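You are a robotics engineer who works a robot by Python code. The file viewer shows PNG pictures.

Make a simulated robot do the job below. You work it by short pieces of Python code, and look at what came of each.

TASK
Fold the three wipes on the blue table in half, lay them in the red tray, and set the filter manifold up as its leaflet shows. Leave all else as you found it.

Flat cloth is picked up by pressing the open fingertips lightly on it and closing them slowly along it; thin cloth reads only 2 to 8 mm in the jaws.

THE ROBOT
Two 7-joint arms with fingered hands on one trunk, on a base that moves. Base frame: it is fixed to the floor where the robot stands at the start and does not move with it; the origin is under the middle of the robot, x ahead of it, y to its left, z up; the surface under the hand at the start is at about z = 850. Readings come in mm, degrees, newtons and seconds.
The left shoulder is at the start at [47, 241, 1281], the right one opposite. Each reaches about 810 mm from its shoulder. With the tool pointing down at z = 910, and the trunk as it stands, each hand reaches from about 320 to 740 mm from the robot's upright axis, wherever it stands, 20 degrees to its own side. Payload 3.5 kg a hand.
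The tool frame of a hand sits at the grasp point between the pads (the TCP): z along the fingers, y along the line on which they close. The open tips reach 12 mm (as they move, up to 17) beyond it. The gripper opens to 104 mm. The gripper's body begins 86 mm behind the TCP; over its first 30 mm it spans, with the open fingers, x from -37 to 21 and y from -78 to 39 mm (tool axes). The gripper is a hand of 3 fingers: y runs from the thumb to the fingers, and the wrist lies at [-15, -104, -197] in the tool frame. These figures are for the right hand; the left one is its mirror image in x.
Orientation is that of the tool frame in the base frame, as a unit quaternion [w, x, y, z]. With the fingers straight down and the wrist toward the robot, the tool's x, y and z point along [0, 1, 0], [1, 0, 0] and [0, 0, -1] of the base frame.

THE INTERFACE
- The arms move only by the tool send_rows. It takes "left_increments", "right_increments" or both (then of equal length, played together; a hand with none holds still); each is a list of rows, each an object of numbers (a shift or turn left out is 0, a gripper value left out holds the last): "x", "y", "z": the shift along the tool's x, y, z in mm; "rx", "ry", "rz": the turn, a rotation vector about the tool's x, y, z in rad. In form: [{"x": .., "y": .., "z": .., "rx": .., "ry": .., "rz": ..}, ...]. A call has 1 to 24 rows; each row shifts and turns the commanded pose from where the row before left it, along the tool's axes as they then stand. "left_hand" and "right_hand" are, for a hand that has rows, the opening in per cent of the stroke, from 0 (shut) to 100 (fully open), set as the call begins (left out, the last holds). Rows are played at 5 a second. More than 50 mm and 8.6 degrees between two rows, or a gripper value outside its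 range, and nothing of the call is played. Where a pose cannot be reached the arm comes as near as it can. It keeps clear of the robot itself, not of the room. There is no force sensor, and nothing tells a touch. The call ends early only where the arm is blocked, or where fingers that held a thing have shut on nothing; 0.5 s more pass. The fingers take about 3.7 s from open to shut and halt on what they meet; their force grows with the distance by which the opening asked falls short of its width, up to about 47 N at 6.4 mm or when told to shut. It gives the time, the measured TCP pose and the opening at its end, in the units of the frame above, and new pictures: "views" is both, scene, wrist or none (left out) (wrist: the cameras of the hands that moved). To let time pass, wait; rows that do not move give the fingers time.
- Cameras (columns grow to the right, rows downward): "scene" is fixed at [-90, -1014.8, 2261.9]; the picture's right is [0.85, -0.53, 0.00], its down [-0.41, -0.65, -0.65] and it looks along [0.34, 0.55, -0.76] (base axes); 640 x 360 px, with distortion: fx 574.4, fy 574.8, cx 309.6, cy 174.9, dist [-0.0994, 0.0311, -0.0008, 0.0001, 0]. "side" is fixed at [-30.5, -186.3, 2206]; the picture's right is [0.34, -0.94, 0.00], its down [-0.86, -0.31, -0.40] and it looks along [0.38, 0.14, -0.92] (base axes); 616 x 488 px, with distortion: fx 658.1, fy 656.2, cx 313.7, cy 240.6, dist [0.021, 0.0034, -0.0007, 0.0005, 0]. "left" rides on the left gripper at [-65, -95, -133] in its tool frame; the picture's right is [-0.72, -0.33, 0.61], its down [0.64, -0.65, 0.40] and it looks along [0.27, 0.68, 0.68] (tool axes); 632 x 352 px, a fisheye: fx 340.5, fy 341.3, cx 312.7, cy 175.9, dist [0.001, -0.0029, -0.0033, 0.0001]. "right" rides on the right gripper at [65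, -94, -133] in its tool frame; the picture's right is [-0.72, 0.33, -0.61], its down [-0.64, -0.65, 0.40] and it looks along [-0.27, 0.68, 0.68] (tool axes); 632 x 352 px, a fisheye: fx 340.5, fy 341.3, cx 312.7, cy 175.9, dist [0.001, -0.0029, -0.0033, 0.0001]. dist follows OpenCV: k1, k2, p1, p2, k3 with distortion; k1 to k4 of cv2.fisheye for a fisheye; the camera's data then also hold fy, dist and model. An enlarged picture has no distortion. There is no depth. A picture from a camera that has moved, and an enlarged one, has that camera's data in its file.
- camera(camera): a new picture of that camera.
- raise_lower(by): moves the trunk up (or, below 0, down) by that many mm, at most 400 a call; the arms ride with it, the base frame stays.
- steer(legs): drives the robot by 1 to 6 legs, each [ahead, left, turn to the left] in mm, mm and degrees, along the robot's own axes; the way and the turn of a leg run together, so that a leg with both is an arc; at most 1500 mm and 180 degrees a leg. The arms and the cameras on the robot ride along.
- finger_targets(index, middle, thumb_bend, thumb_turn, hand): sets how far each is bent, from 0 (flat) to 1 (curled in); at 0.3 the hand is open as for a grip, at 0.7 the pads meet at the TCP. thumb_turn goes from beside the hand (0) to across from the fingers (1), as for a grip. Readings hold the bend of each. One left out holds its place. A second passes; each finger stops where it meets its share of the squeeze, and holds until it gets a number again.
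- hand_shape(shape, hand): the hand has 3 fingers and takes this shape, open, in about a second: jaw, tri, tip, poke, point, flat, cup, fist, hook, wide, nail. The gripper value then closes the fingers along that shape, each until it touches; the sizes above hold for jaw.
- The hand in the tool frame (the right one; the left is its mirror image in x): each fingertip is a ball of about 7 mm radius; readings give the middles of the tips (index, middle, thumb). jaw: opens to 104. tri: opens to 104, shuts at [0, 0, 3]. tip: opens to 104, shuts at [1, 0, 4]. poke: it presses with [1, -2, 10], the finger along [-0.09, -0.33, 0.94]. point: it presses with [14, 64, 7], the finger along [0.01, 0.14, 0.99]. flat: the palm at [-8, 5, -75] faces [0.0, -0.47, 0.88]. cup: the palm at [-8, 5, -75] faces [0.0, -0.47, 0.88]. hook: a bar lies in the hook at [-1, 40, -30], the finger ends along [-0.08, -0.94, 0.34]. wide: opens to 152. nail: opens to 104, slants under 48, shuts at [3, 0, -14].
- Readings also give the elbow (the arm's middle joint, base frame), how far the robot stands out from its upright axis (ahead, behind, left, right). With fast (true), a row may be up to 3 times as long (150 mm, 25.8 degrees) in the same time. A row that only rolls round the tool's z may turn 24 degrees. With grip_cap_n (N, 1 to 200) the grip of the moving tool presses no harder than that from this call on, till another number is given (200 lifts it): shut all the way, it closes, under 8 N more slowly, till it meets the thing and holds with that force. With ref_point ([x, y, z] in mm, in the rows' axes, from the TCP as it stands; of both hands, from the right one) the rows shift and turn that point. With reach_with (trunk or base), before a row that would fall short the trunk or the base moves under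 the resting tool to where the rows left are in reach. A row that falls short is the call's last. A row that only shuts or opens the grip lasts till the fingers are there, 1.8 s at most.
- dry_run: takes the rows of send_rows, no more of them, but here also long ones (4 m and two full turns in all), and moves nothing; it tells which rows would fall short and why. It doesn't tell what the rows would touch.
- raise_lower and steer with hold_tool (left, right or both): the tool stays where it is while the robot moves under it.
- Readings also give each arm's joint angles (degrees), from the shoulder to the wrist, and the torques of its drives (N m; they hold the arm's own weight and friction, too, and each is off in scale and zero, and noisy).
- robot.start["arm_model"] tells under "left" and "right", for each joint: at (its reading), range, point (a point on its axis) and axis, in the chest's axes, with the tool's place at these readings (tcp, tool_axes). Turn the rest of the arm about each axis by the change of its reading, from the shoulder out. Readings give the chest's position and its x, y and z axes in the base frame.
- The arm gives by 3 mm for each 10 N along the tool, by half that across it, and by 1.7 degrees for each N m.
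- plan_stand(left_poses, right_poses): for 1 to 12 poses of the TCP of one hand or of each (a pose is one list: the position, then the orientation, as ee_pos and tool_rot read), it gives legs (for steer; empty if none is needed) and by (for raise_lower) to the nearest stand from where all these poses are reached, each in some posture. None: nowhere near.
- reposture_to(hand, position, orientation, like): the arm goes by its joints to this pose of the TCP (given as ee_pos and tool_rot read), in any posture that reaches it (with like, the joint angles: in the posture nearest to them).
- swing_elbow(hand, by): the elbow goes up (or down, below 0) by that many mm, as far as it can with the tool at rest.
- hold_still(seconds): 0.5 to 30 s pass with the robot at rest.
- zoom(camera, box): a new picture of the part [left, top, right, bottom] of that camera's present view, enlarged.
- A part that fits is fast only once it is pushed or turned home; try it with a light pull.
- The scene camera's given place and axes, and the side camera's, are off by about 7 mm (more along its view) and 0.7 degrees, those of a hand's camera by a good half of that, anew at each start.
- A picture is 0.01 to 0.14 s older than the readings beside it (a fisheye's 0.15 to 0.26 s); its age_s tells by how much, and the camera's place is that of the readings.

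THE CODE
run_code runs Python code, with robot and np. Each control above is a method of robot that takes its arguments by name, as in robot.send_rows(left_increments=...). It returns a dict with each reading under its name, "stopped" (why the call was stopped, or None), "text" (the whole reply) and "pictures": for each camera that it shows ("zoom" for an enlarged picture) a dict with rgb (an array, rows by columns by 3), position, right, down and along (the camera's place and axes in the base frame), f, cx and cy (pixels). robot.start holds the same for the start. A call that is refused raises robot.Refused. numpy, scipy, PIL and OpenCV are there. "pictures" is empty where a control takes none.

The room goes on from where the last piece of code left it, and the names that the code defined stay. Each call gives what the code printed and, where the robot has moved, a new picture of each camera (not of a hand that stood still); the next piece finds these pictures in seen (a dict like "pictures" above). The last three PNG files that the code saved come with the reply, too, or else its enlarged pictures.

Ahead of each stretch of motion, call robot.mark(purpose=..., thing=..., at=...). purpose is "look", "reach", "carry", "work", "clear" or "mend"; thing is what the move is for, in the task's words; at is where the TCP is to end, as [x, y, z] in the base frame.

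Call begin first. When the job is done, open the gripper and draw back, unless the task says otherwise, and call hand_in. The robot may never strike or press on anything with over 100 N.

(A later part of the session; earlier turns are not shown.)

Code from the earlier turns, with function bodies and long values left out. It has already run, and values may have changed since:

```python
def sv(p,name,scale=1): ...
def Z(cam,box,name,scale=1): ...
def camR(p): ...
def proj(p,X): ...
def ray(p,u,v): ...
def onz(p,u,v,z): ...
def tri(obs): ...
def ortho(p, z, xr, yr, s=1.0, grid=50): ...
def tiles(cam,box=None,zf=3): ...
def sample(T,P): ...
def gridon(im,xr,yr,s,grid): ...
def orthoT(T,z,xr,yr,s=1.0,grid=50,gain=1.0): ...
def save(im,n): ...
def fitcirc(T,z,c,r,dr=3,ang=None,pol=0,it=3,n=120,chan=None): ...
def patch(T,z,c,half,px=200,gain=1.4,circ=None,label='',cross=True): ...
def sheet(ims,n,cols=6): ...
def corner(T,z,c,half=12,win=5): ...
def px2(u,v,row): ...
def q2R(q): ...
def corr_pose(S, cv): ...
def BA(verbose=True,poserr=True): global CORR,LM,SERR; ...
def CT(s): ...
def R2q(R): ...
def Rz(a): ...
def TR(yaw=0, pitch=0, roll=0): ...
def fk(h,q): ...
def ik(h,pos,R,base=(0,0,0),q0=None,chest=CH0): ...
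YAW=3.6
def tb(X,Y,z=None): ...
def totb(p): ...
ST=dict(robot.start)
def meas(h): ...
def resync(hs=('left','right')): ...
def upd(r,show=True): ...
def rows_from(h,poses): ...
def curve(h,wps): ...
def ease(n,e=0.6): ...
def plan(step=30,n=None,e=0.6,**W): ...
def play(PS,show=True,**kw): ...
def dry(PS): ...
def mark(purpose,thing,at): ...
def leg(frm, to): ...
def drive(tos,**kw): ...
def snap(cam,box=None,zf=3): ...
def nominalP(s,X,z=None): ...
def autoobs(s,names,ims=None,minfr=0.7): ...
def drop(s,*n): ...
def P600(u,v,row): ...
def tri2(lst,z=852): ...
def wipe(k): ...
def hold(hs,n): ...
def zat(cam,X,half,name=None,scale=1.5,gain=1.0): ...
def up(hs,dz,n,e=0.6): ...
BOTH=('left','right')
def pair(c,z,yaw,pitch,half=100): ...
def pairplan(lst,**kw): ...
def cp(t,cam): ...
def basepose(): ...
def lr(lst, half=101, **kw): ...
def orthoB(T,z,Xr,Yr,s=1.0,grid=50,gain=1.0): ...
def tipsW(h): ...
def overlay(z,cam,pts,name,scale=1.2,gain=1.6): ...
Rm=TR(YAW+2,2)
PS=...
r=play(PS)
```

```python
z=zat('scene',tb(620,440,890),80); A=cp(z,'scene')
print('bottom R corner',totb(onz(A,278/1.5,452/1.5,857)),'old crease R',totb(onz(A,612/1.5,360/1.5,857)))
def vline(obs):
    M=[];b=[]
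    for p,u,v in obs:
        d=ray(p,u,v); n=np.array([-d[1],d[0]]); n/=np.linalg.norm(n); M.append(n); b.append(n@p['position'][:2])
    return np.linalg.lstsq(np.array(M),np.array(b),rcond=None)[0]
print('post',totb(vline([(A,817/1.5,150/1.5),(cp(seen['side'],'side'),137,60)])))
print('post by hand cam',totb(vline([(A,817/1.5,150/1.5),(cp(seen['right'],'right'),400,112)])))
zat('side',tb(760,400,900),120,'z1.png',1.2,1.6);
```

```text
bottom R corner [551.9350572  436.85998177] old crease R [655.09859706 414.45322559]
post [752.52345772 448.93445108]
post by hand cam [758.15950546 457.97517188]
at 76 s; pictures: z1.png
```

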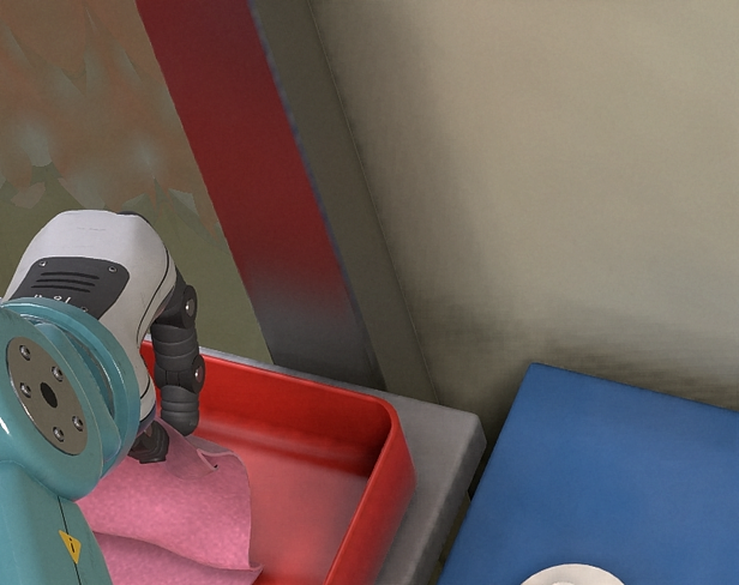

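```python
PS=plan(step=10,left=[(tb(625,636,938),TR(YAW+10,12)),(tb(640,637,930),TR(YAW+10,15))],right=[(tb(678,450,960),TR(YAW+10,14)),(tb(690,451,945),TR(YAW+10,18))])
r=play(PS)
zat('left',tb(620,600,870),100,'z1.png',1.2,1.7); zat('right',tb(630,470,870),100,'z2.png',1.2,1.7); zat('scene',tb(630,440,890),80,'z3.png',1.5,1.8);
```

```text
left [598.9 675.6 930.5] err [ 0.2 -0.3  0.5] [-0.2 -0.2 -0. ] w 0.0
right [660.7 493.6 943.9] err [ 0.4  0.2 -1.1] [-0.1  0.3  0.1] w 0.0
t 78.1 base [-43.4, 551.7, 4.9] chest [-17.3, 552.9, 1283.2]
at 78 s; pictures: scene, right, left, side, z1.png, z2.png, z3.png
```

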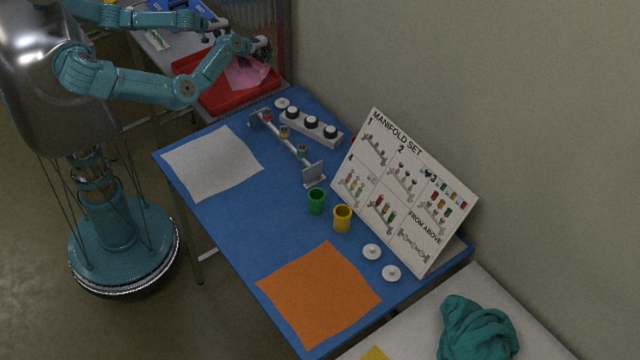

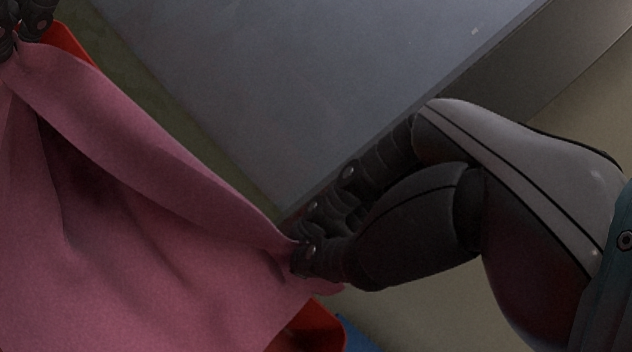

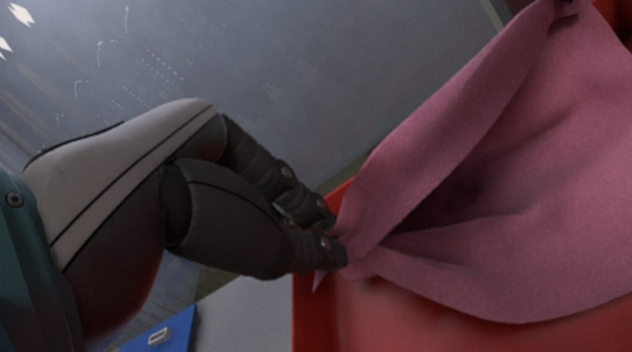

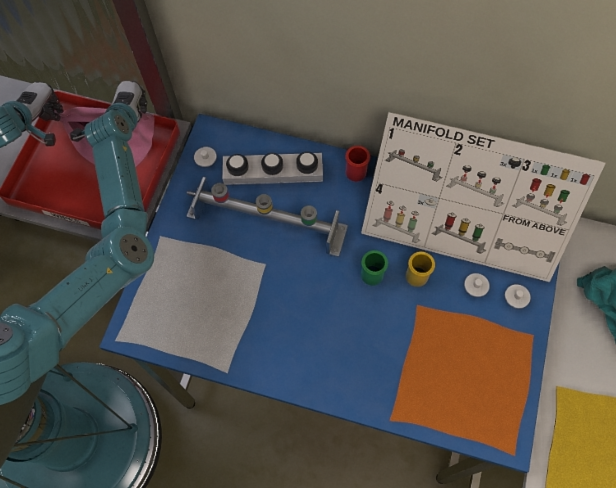

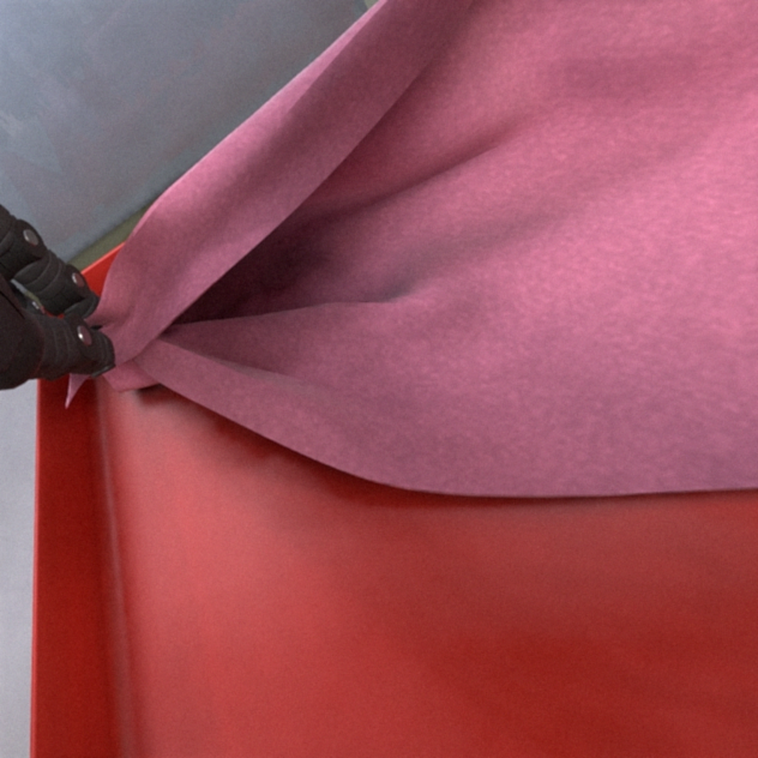

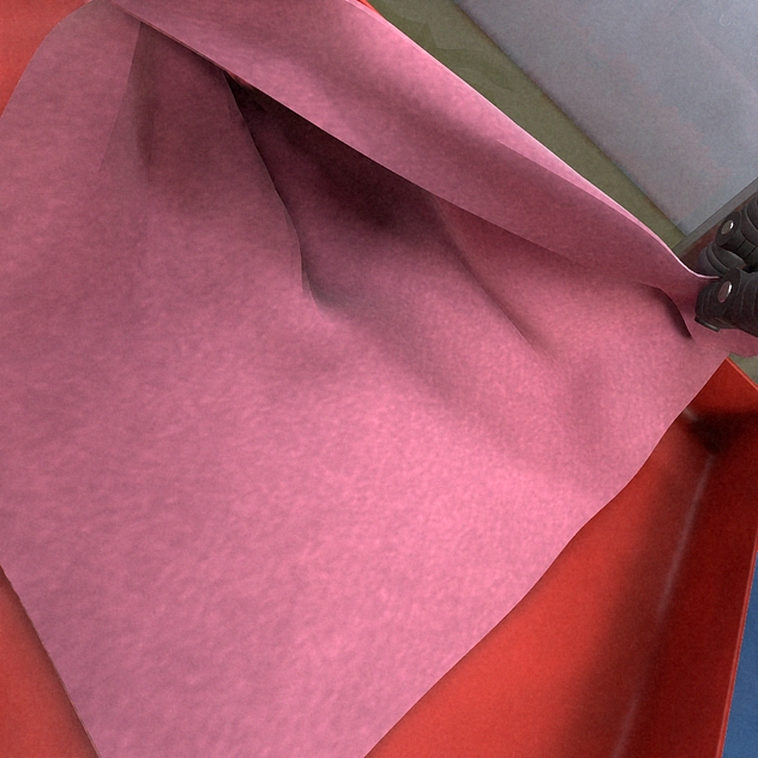

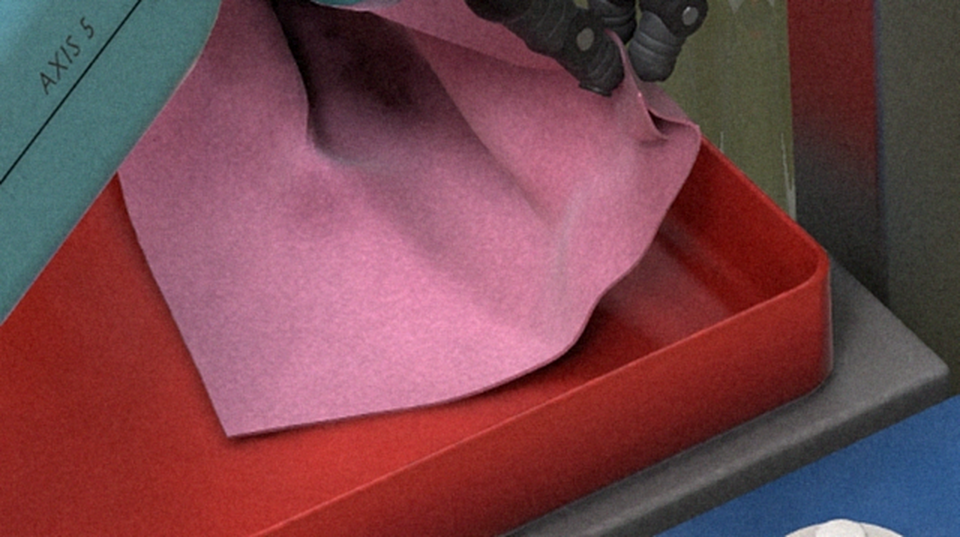

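```python
PS=plan(step=10,left=[(tb(605,640,912),TR(YAW+10,12)),(tb(556,650,876),TR(YAW+10,6))],right=[(tb(672,462,930),TR(YAW+10,15)),(tb(630,475,912),TR(YAW+10,10))])
print([round(float(np.linalg.norm(a[0]-b[0])),1) for a,b in zip(PS['left'],PS['right'])])
r=play(PS)
zl=zat('left',tb(580,560,870),100,'z1.png',1.2,1.7); zr=zat('right',tb(590,470,870),100,'z2.png',1.2,1.7); zs=zat('scene',tb(610,450,880),80,'z3.png',1.5,1.8);
```

```text
[192.4, 191.4, 190.3, 189.6, 189.2, 189.2, 189.7, 190.5, 191.5, 192.6, 193.4]
left [514.4 683.4 876.4] err [ 0.3 -0.2  0.4] [-0.1  0.1 -0.2] w 0.0
right [599.4 514.2 911.1] err [ 0.5  0.6 -0.9] [ 0.1 -0.1 -0.1] w 0.0
t 80.8 base [-43.3, 551.7, 4.9] chest [-17.2, 552.9, 1282.8]
at 81 s; pictures: scene, right, left, side, z1.png, z2.png, z3.png
```

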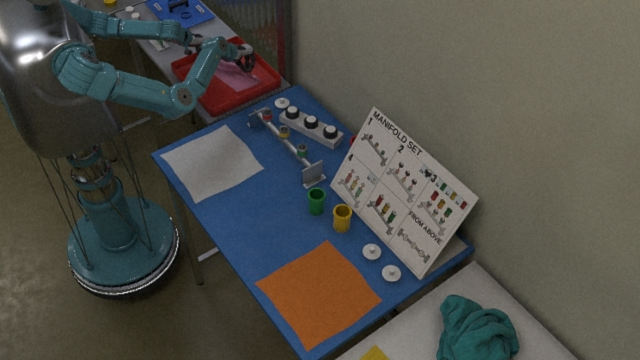

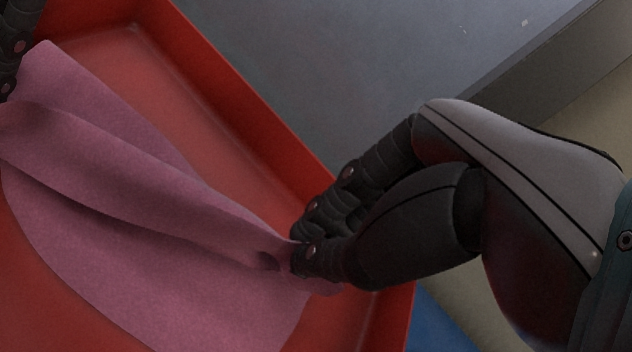

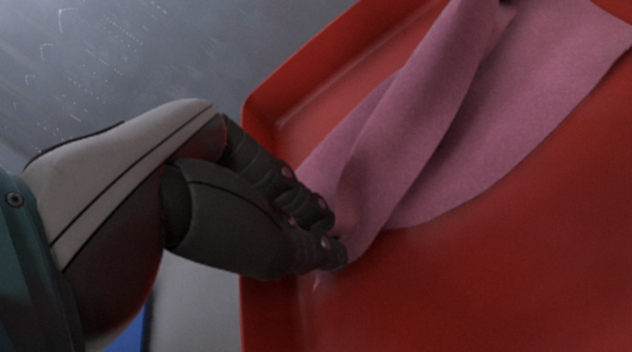

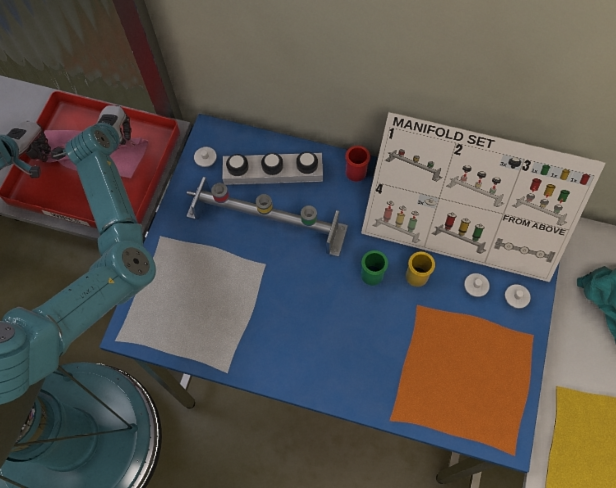

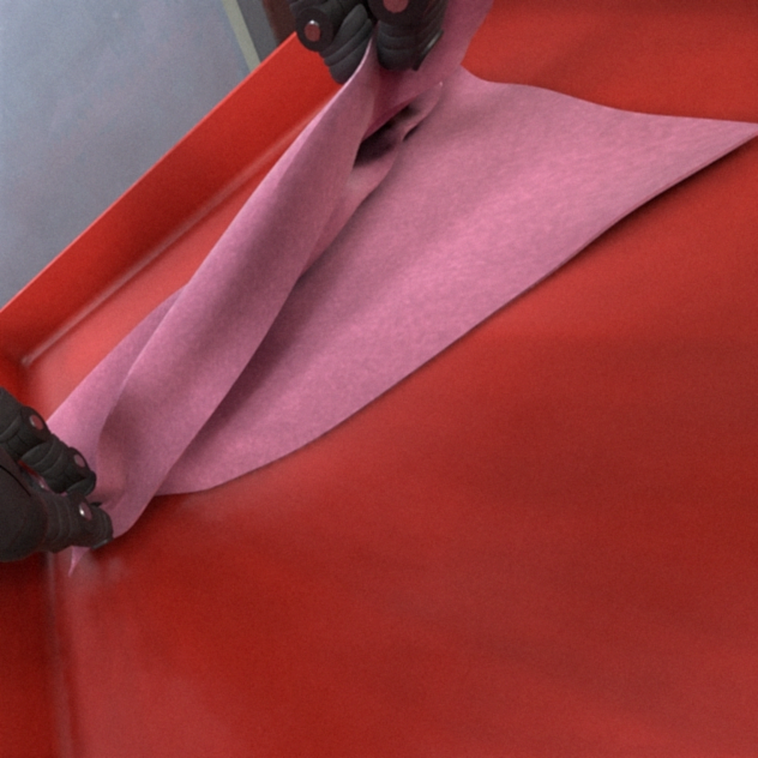

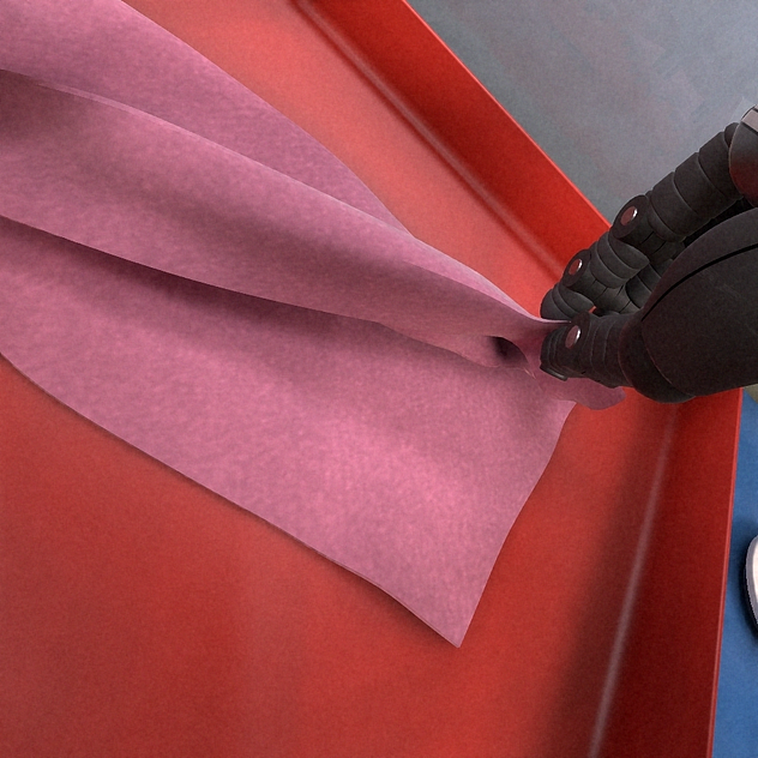

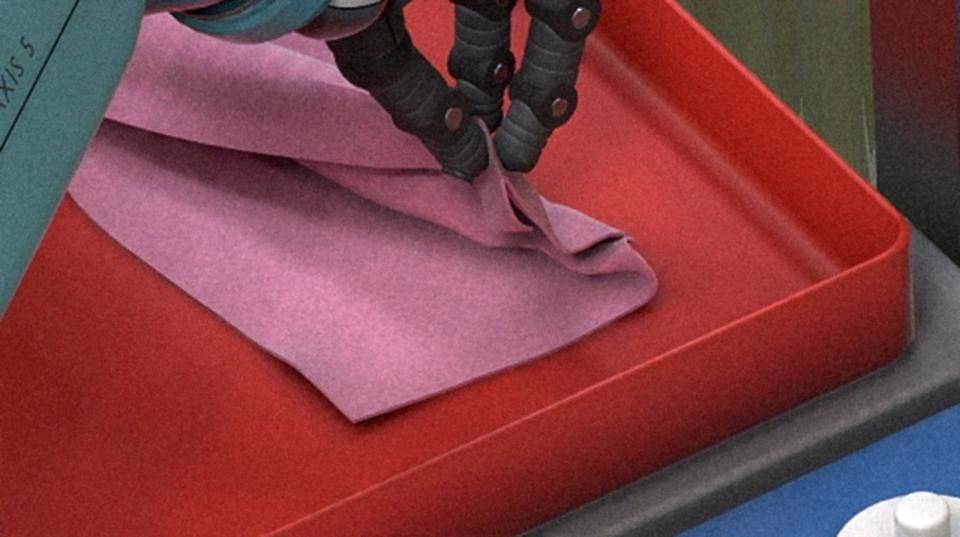

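```python
A=cp(zs,'scene'); B=cp(zr,'right')
X,res=tri([(A,357/1.5,422/1.5),(B,459/1.2,647/1.2)]); print('bottom R corner',totb(X),X[2],res)
print('bend',totb(onz(A,655/1.5,300/1.5,860)))
sR=snap('right',box=[0,0,400,352]); sL=snap('left',box=[250,0,632,352])
save(np.hstack([orthoB(CT(s),857,(480,730),(380,700),2.1,gain=1.5,grid=20) for s in (sR,sL)]),'o1.png')
zat('side',meas('right')[0]-[0,20,20],60,'z1.png',1.6,1.6);
```

```text
bottom R corner [562.10793858 435.61882814] 858.2862006402669 [np.float64(0.029017963307678814), np.float64(0.029017963307778834)]
bend [661.46502752 429.3651387 ]
at 81 s; pictures: o1.png, z1.png
```

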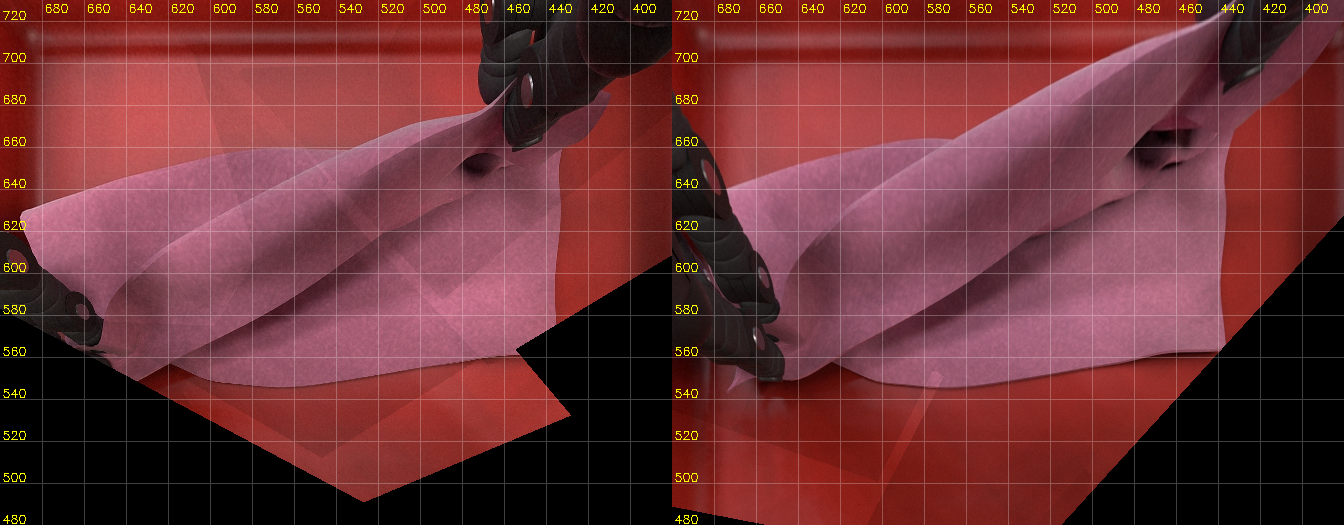

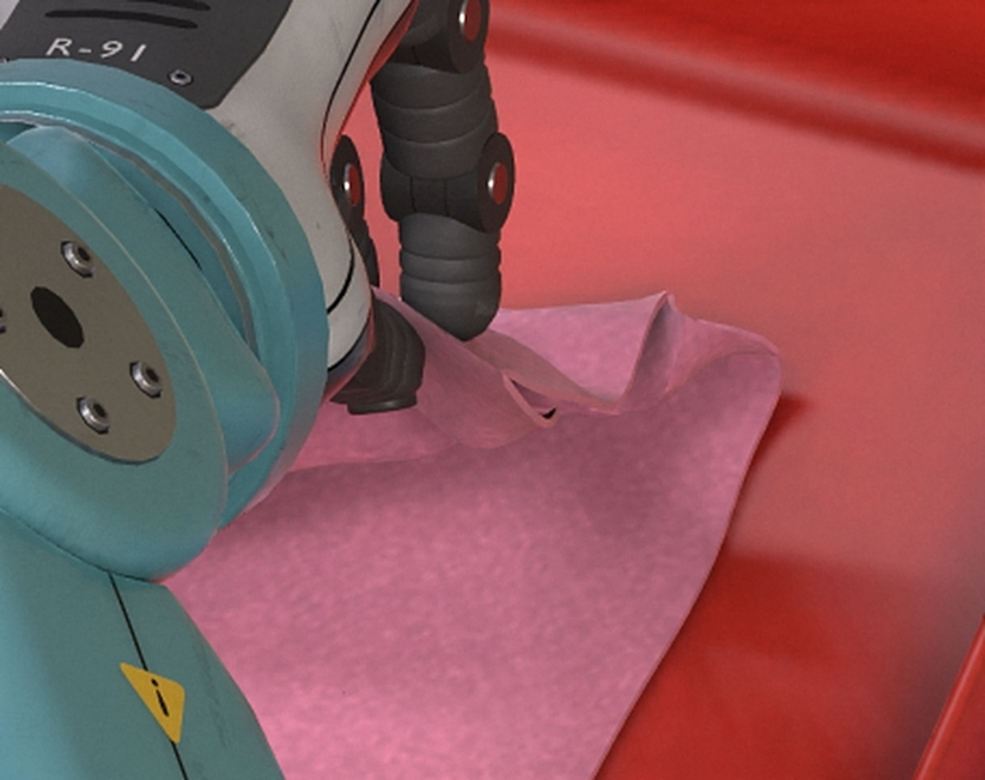

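```python
r=play(hold(('left',),4),left_hand=35,show=False)
PS=plan(step=12,left=[(tb(552,655,905),TR(YAW+8,5)),(tb(530,655,920),TR(YAW+5,5))]); r=play(PS,left_hand=35)
zl=zat('left',tb(575,635,865),70,'z1.png',1.3,1.7); zr=zat('right',tb(575,630,865),70,'z2.png',1.3,2.0); zs=zat('side',tb(590,620,865),80,'z3.png',1.6,1.6);
```

```text
left [488.2 687.7 920.5] err [0.4 0.7 0.5] [-0.  -0.2 -0.2] w 37.0
right [599.9 513.7 911.3] err [ 1.   0.1 -0.7] [ 0.1 -0.1 -0.1] w 0.0
t 84.1 base [-43.3, 551.7, 4.9] chest [-17.0, 552.9, 1282.2]
at 84 s; pictures: scene, left, side, z1.png, z2.png, z3.png
```

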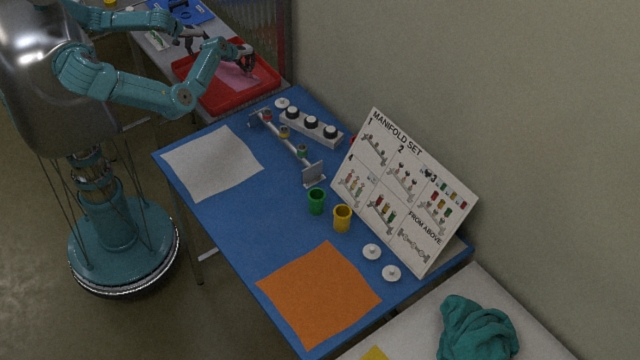

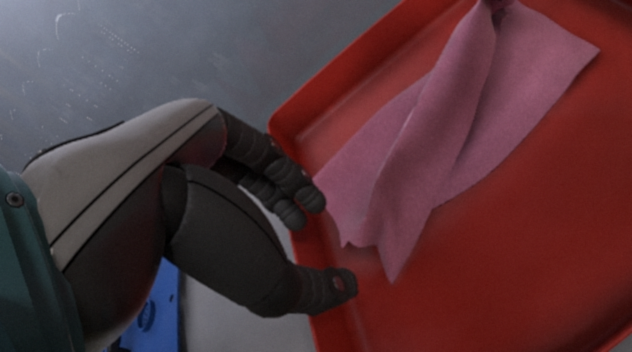

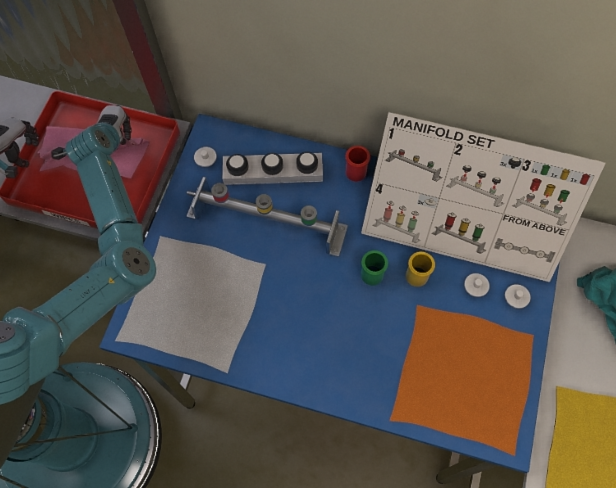

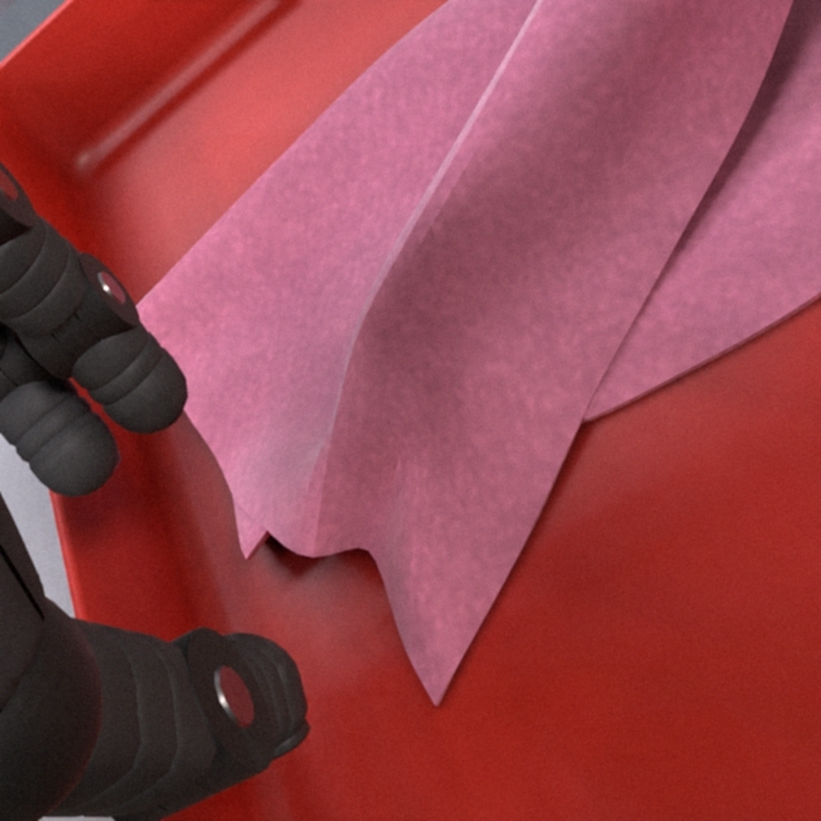

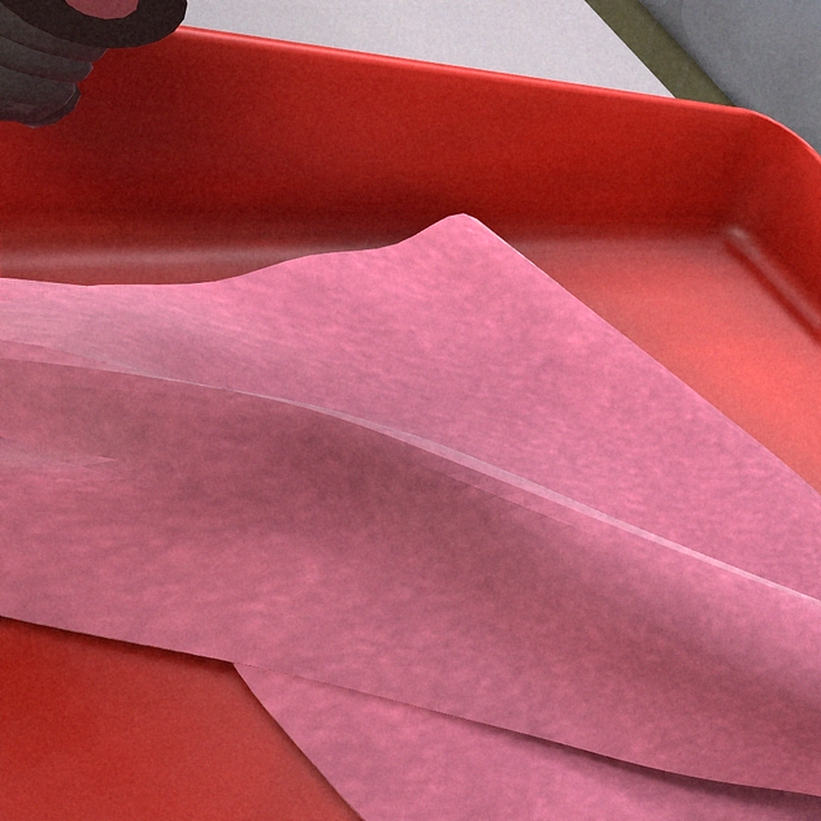

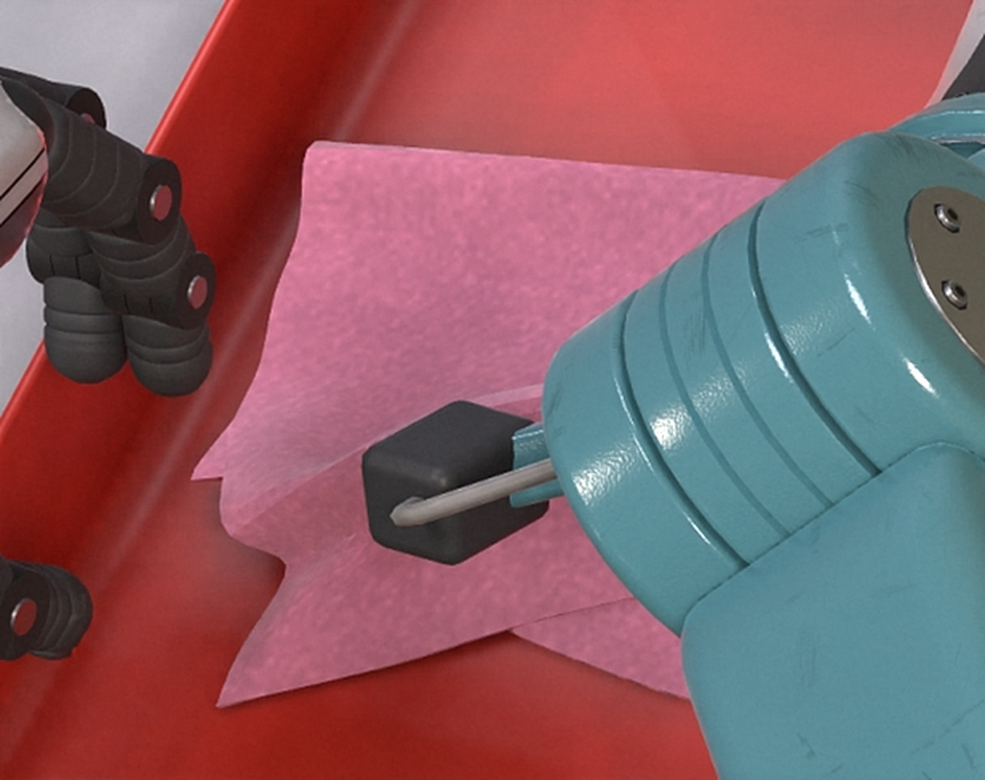

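```python
sL=snap('left',box=[250,0,632,352]); sS=snap('side',box=[20,90,180,220],zf=5)
save(np.hstack([orthoB(CT(s),858,(480,730),(400,710),2.2,gain=1.6,grid=20) for s in (sL,sS)]),'o1.png')
zl=zat('left',tb(552,655,865),25,'z1.png',1.3,2.0)
```

```text
at 84 s; pictures: o1.png, z1.png
```

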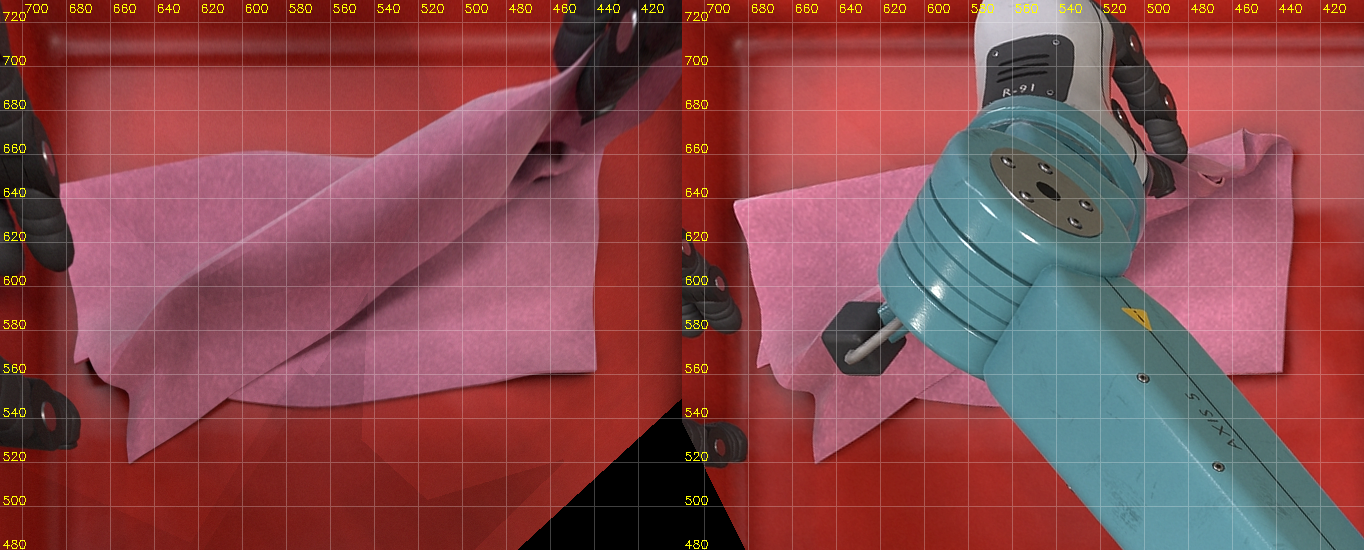

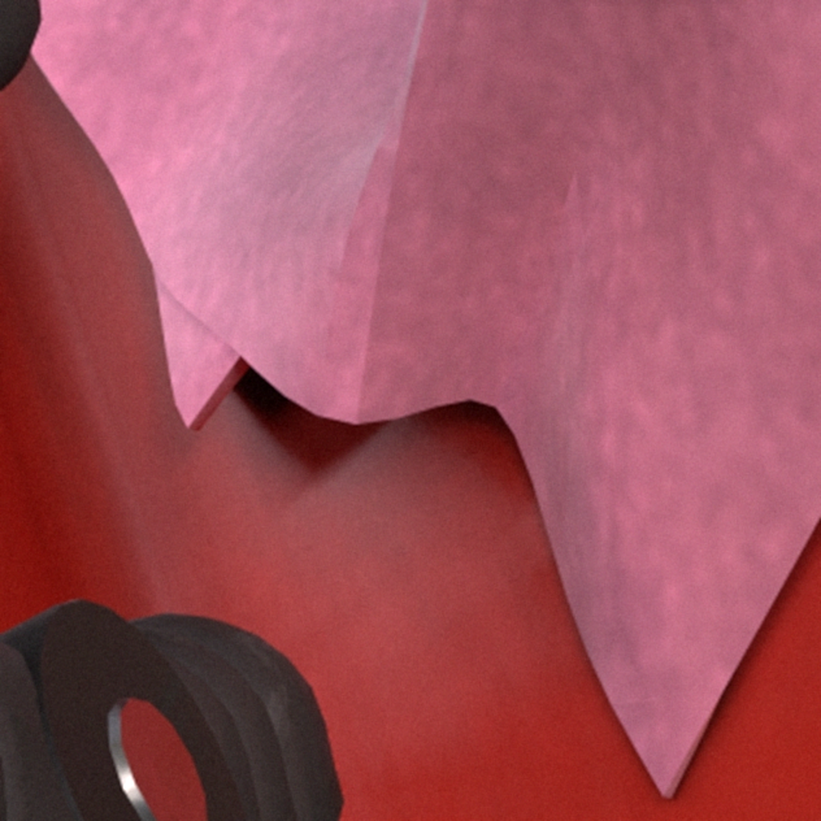

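```python
zl=zat('left',tb(580,625,870),60,'z1.png',1.3,1.9); zr=zat('right',tb(570,620,870),70,'z2.png',1.3,2.1)
```

```text
at 84 s; pictures: z1.png, z2.png
```

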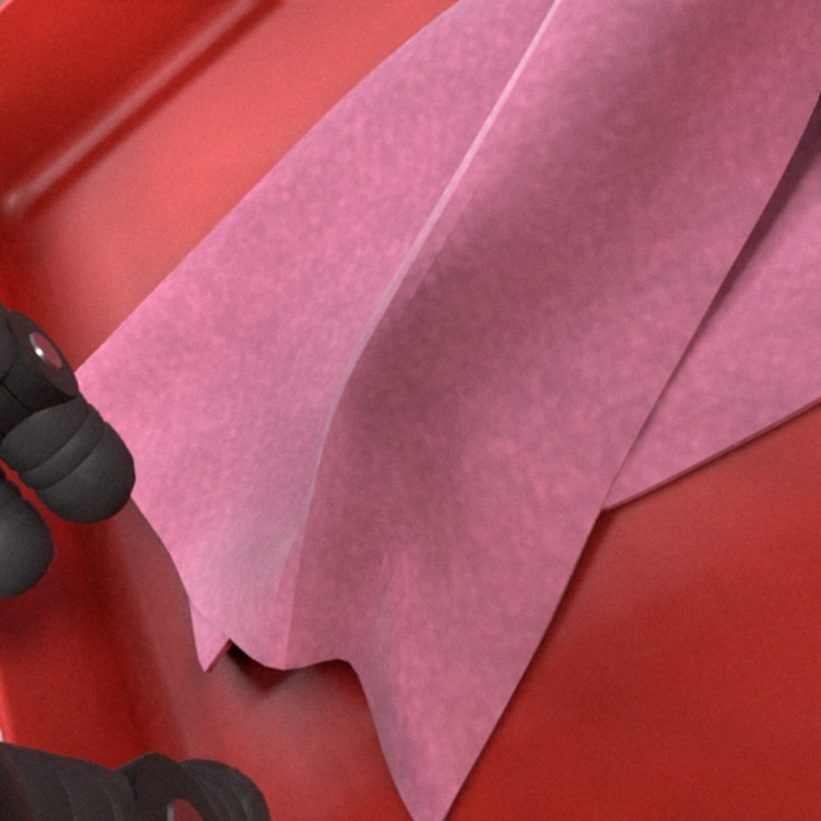

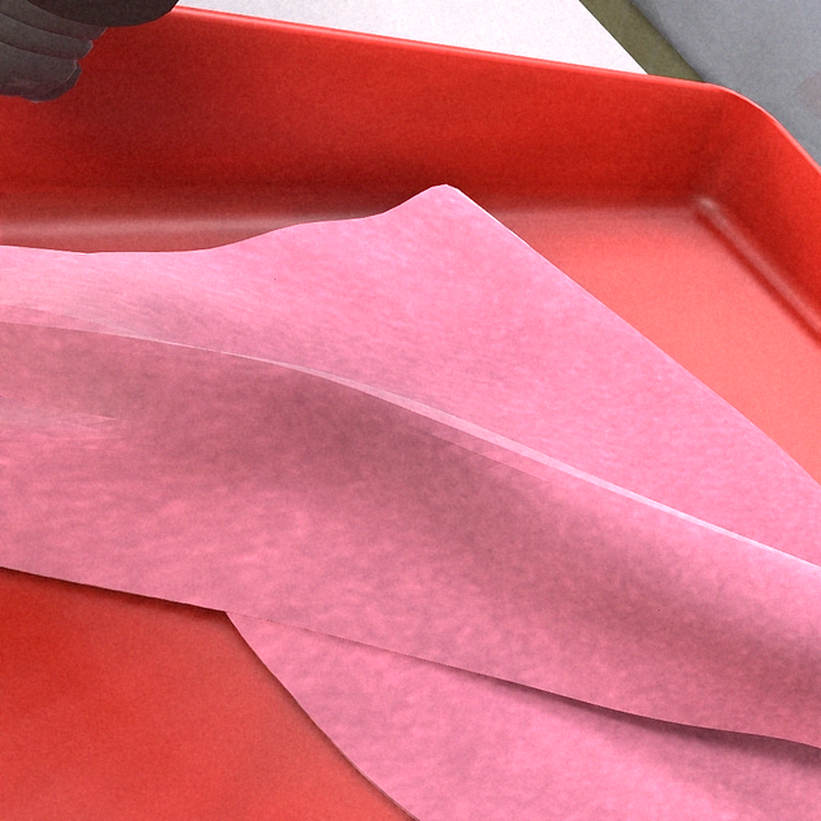

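```python
def curve3d(A,pa,B,pb,sa,sb):
    pb=np.array(pb,float); t=np.linspace(0,len(pb)-1,200); q=np.stack([np.interp(t,range(len(pb)),pb[:,i]) for i in(0,1)],1)
    out=[]
    for u,v in pa:
        best=min(((tri([(A,u/sa,v/sa),(B,a/sb,b/sb)])) for a,b in q),key=lambda t:t[1][0]); out.append(best)
        print((u,v),np.round(totb(best[0]),1),round(best[0][2],1),round(best[1][0],2))
    return out
A=cp(zl,'left'); B=cp(zr,'right')
curve3d(A,[(289,660),(303,540),(320,460),(340,390),(380,315),(430,225),(500,105)],B,[(0,322),(120,335),(225,352),(300,368),(420,412),(560,470),(700,522),(820,567)],1.3,1.3);
```

```text
(289, 660) [1916.3 1510.3] -1124.2 0.13
(303, 540) [568.6 647.3] 867.3 0.0
(320, 460) [584.4 640.8] 862.0 0.0
(340, 390) [573.3 625.5] 884.7 0.56
(380, 315) [565.3 611.5] 901.6 0.0
(430, 225) [544.9 595.9] 929.8 0.0
(500, 105) [531.  582.3] 950.4 0.0
at 84 s; pictures: none, as the robot has not moved
```

```python
C=cp(zs,'side')
curve3d(C,[(237,535),(290,492),(365,455),(490,394),(540,386)],A,[(289,665),(303,540),(320,460),(340,390),(380,315),(430,225),(500,105),(555,0)],1.6,1.3);
print(np.round(totb(A['position'])),A['position'][2])
```

```text
(237, 535) [507.8 595.6] 964.2 0.0
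(290, 492) [532.4 610.2] 932.5 0.01
(365, 455) [551.9 612.4] 913.4 0.01
(490, 394) [683.4 741.3] 672.3 0.01
(540, 386) [587.1 604.4] 885.8 0.02
[430. 581.] 1044.4073586154889
at 84 s; pictures: none, as the robot has not moved
```

```python
RL=TR(YAW+15,2)
mark('mend','pink wipe',tb(571,632,876))
PS=plan(n=7,left=[(tb(567,634,905),RL),(tb(571,632,876.5),RL)],right=[(tb(630,475,912),TR(YAW+22,10))])
dry(PS); r=play(PS,left_hand=33)
zl=zat('left',meas('left')[0],55,'z1.png',1.2,1.9); zr=zat('right',meas('left')[0],55,'z2.png',1.2,2.1)
```

```text
every row is in reach
left fingertips at the last pose, as now bent (base frame): [[557.0, 669.0, 874.0], [552.0, 685.0, 874.0], [506.0, 658.0, 873.0]]
right fingertips at the last pose, as now bent (base frame): [[600.0, 521.0, 908.0], [607.0, 505.0, 907.0], [592.0, 509.0, 906.0]]
left [530.7 666.9 876.9] err [0.5 0.3 0.4] [-0.  0.  0.] w 34.0
right [599.7 513.8 912. ] err [0.8 0.2 0. ] [ 0.  -0.2 -0. ] w 0.0
t 85.9 base [-43.3, 551.7, 4.9] chest [-17.0, 553.0, 1282.2]
at 86 s; pictures: scene, right, left, side, z1.png, z2.png
```

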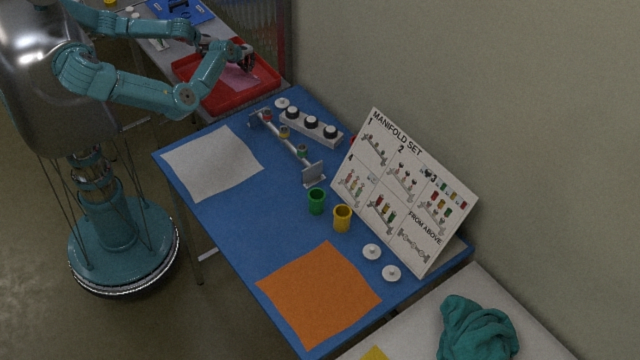

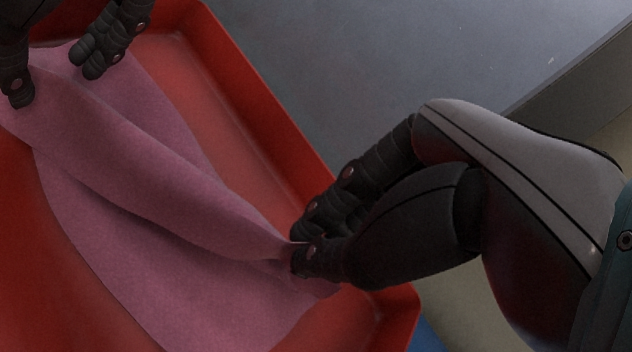

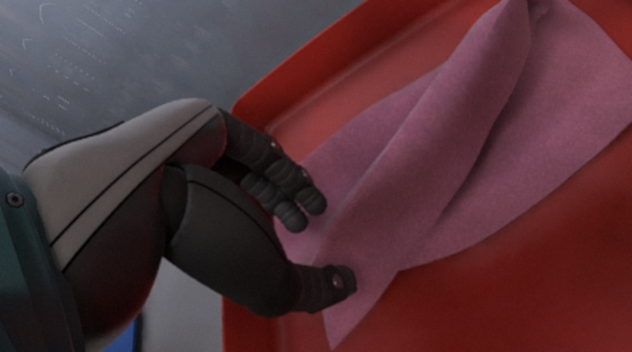

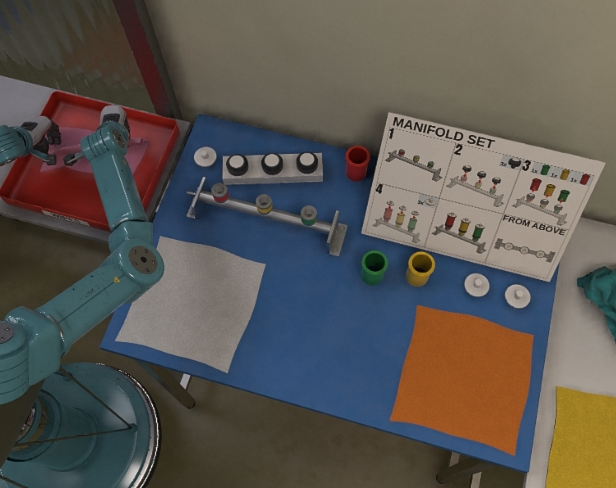

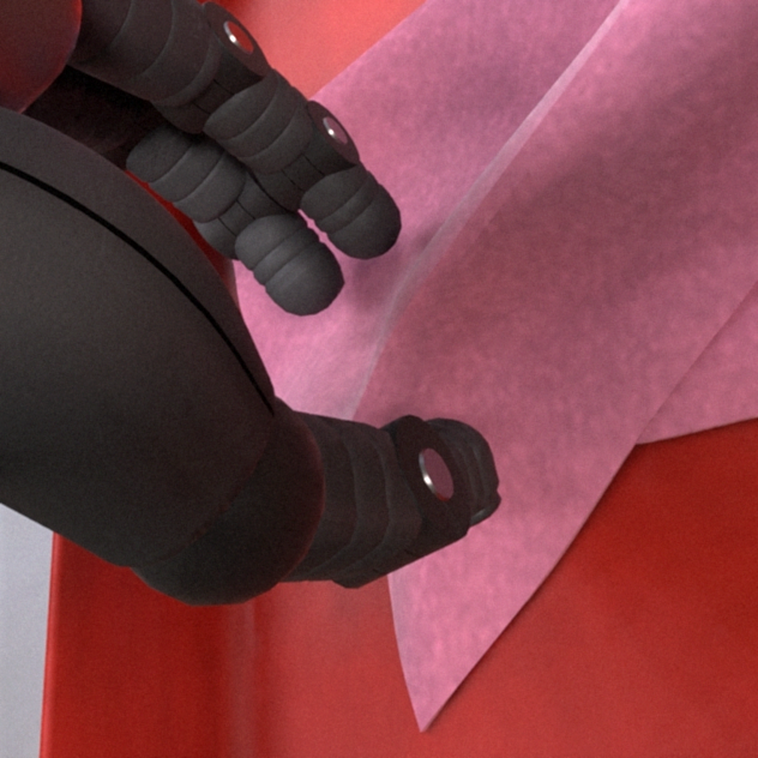

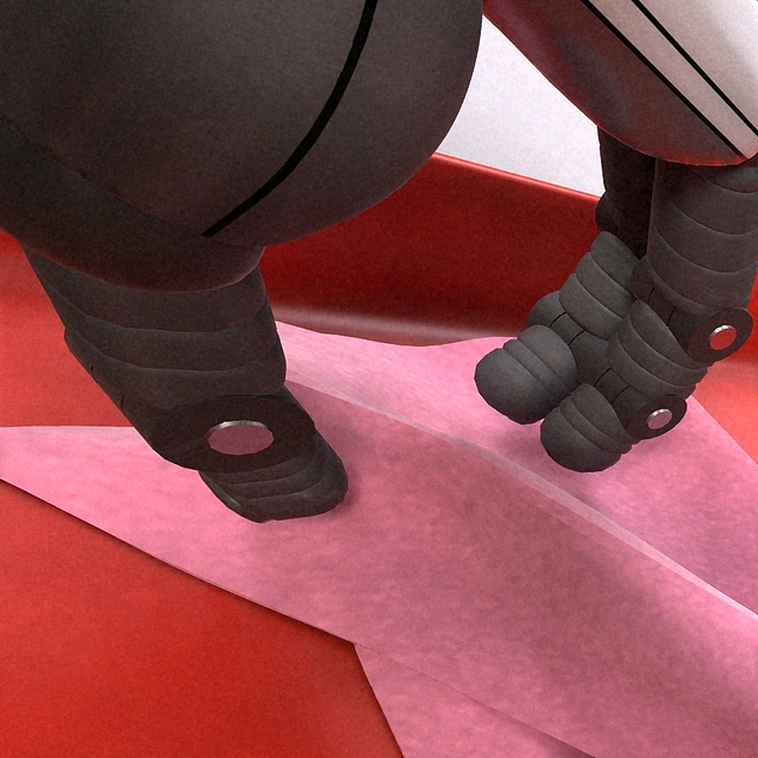

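```python
PS=plan(n=1,left=[(tb(572,631,873.3),RL)]); PS={'left':PS['left']*8}
r=play(PS,left_hand=0,grip_cap_n=25); print(r['left_fingertips'])
PS=plan(n=5,left=[(tb(590,633,912),RL)]); r=play(PS)
zl=zat('left',meas('left')[0]-[0,0,25],80,'z1.png',1.2,1.9); zr=zat('right',meas('left')[0]-[0,10,25],65,'z2.png',1.2,2.1)
```

```text
left [531.6 665.8 874.7] err [0.3 0.1 1.4] [-0.   0.  -0.1] w 0.0
right [599.4 513.9 911.9] err [ 0.5  0.3 -0.1] [ 0.  -0.2 -0.2] w 0.0
t 88.2 base [-43.3, 551.7, 4.9] chest [-17.2, 552.9, 1282.3]
[[-7.3, 5.2, 4.1], [9.8, 3.0, 5.0], [-1.0, -10.2, 3.5]]
left [549.5 668.5 912.7] err [ 0.4 -0.3  0.7] [-0.   0.  -0.1] w 0.0
right [599.5 513.9 911.9] err [ 0.6  0.3 -0.1] [ 0.  -0.2 -0.2] w 0.0
t 89.6 base [-43.3, 551.7, 4.9] chest [-17.0, 553.0, 1282.3]
at 90 s; pictures: scene, left, side, z1.png, z2.png
```

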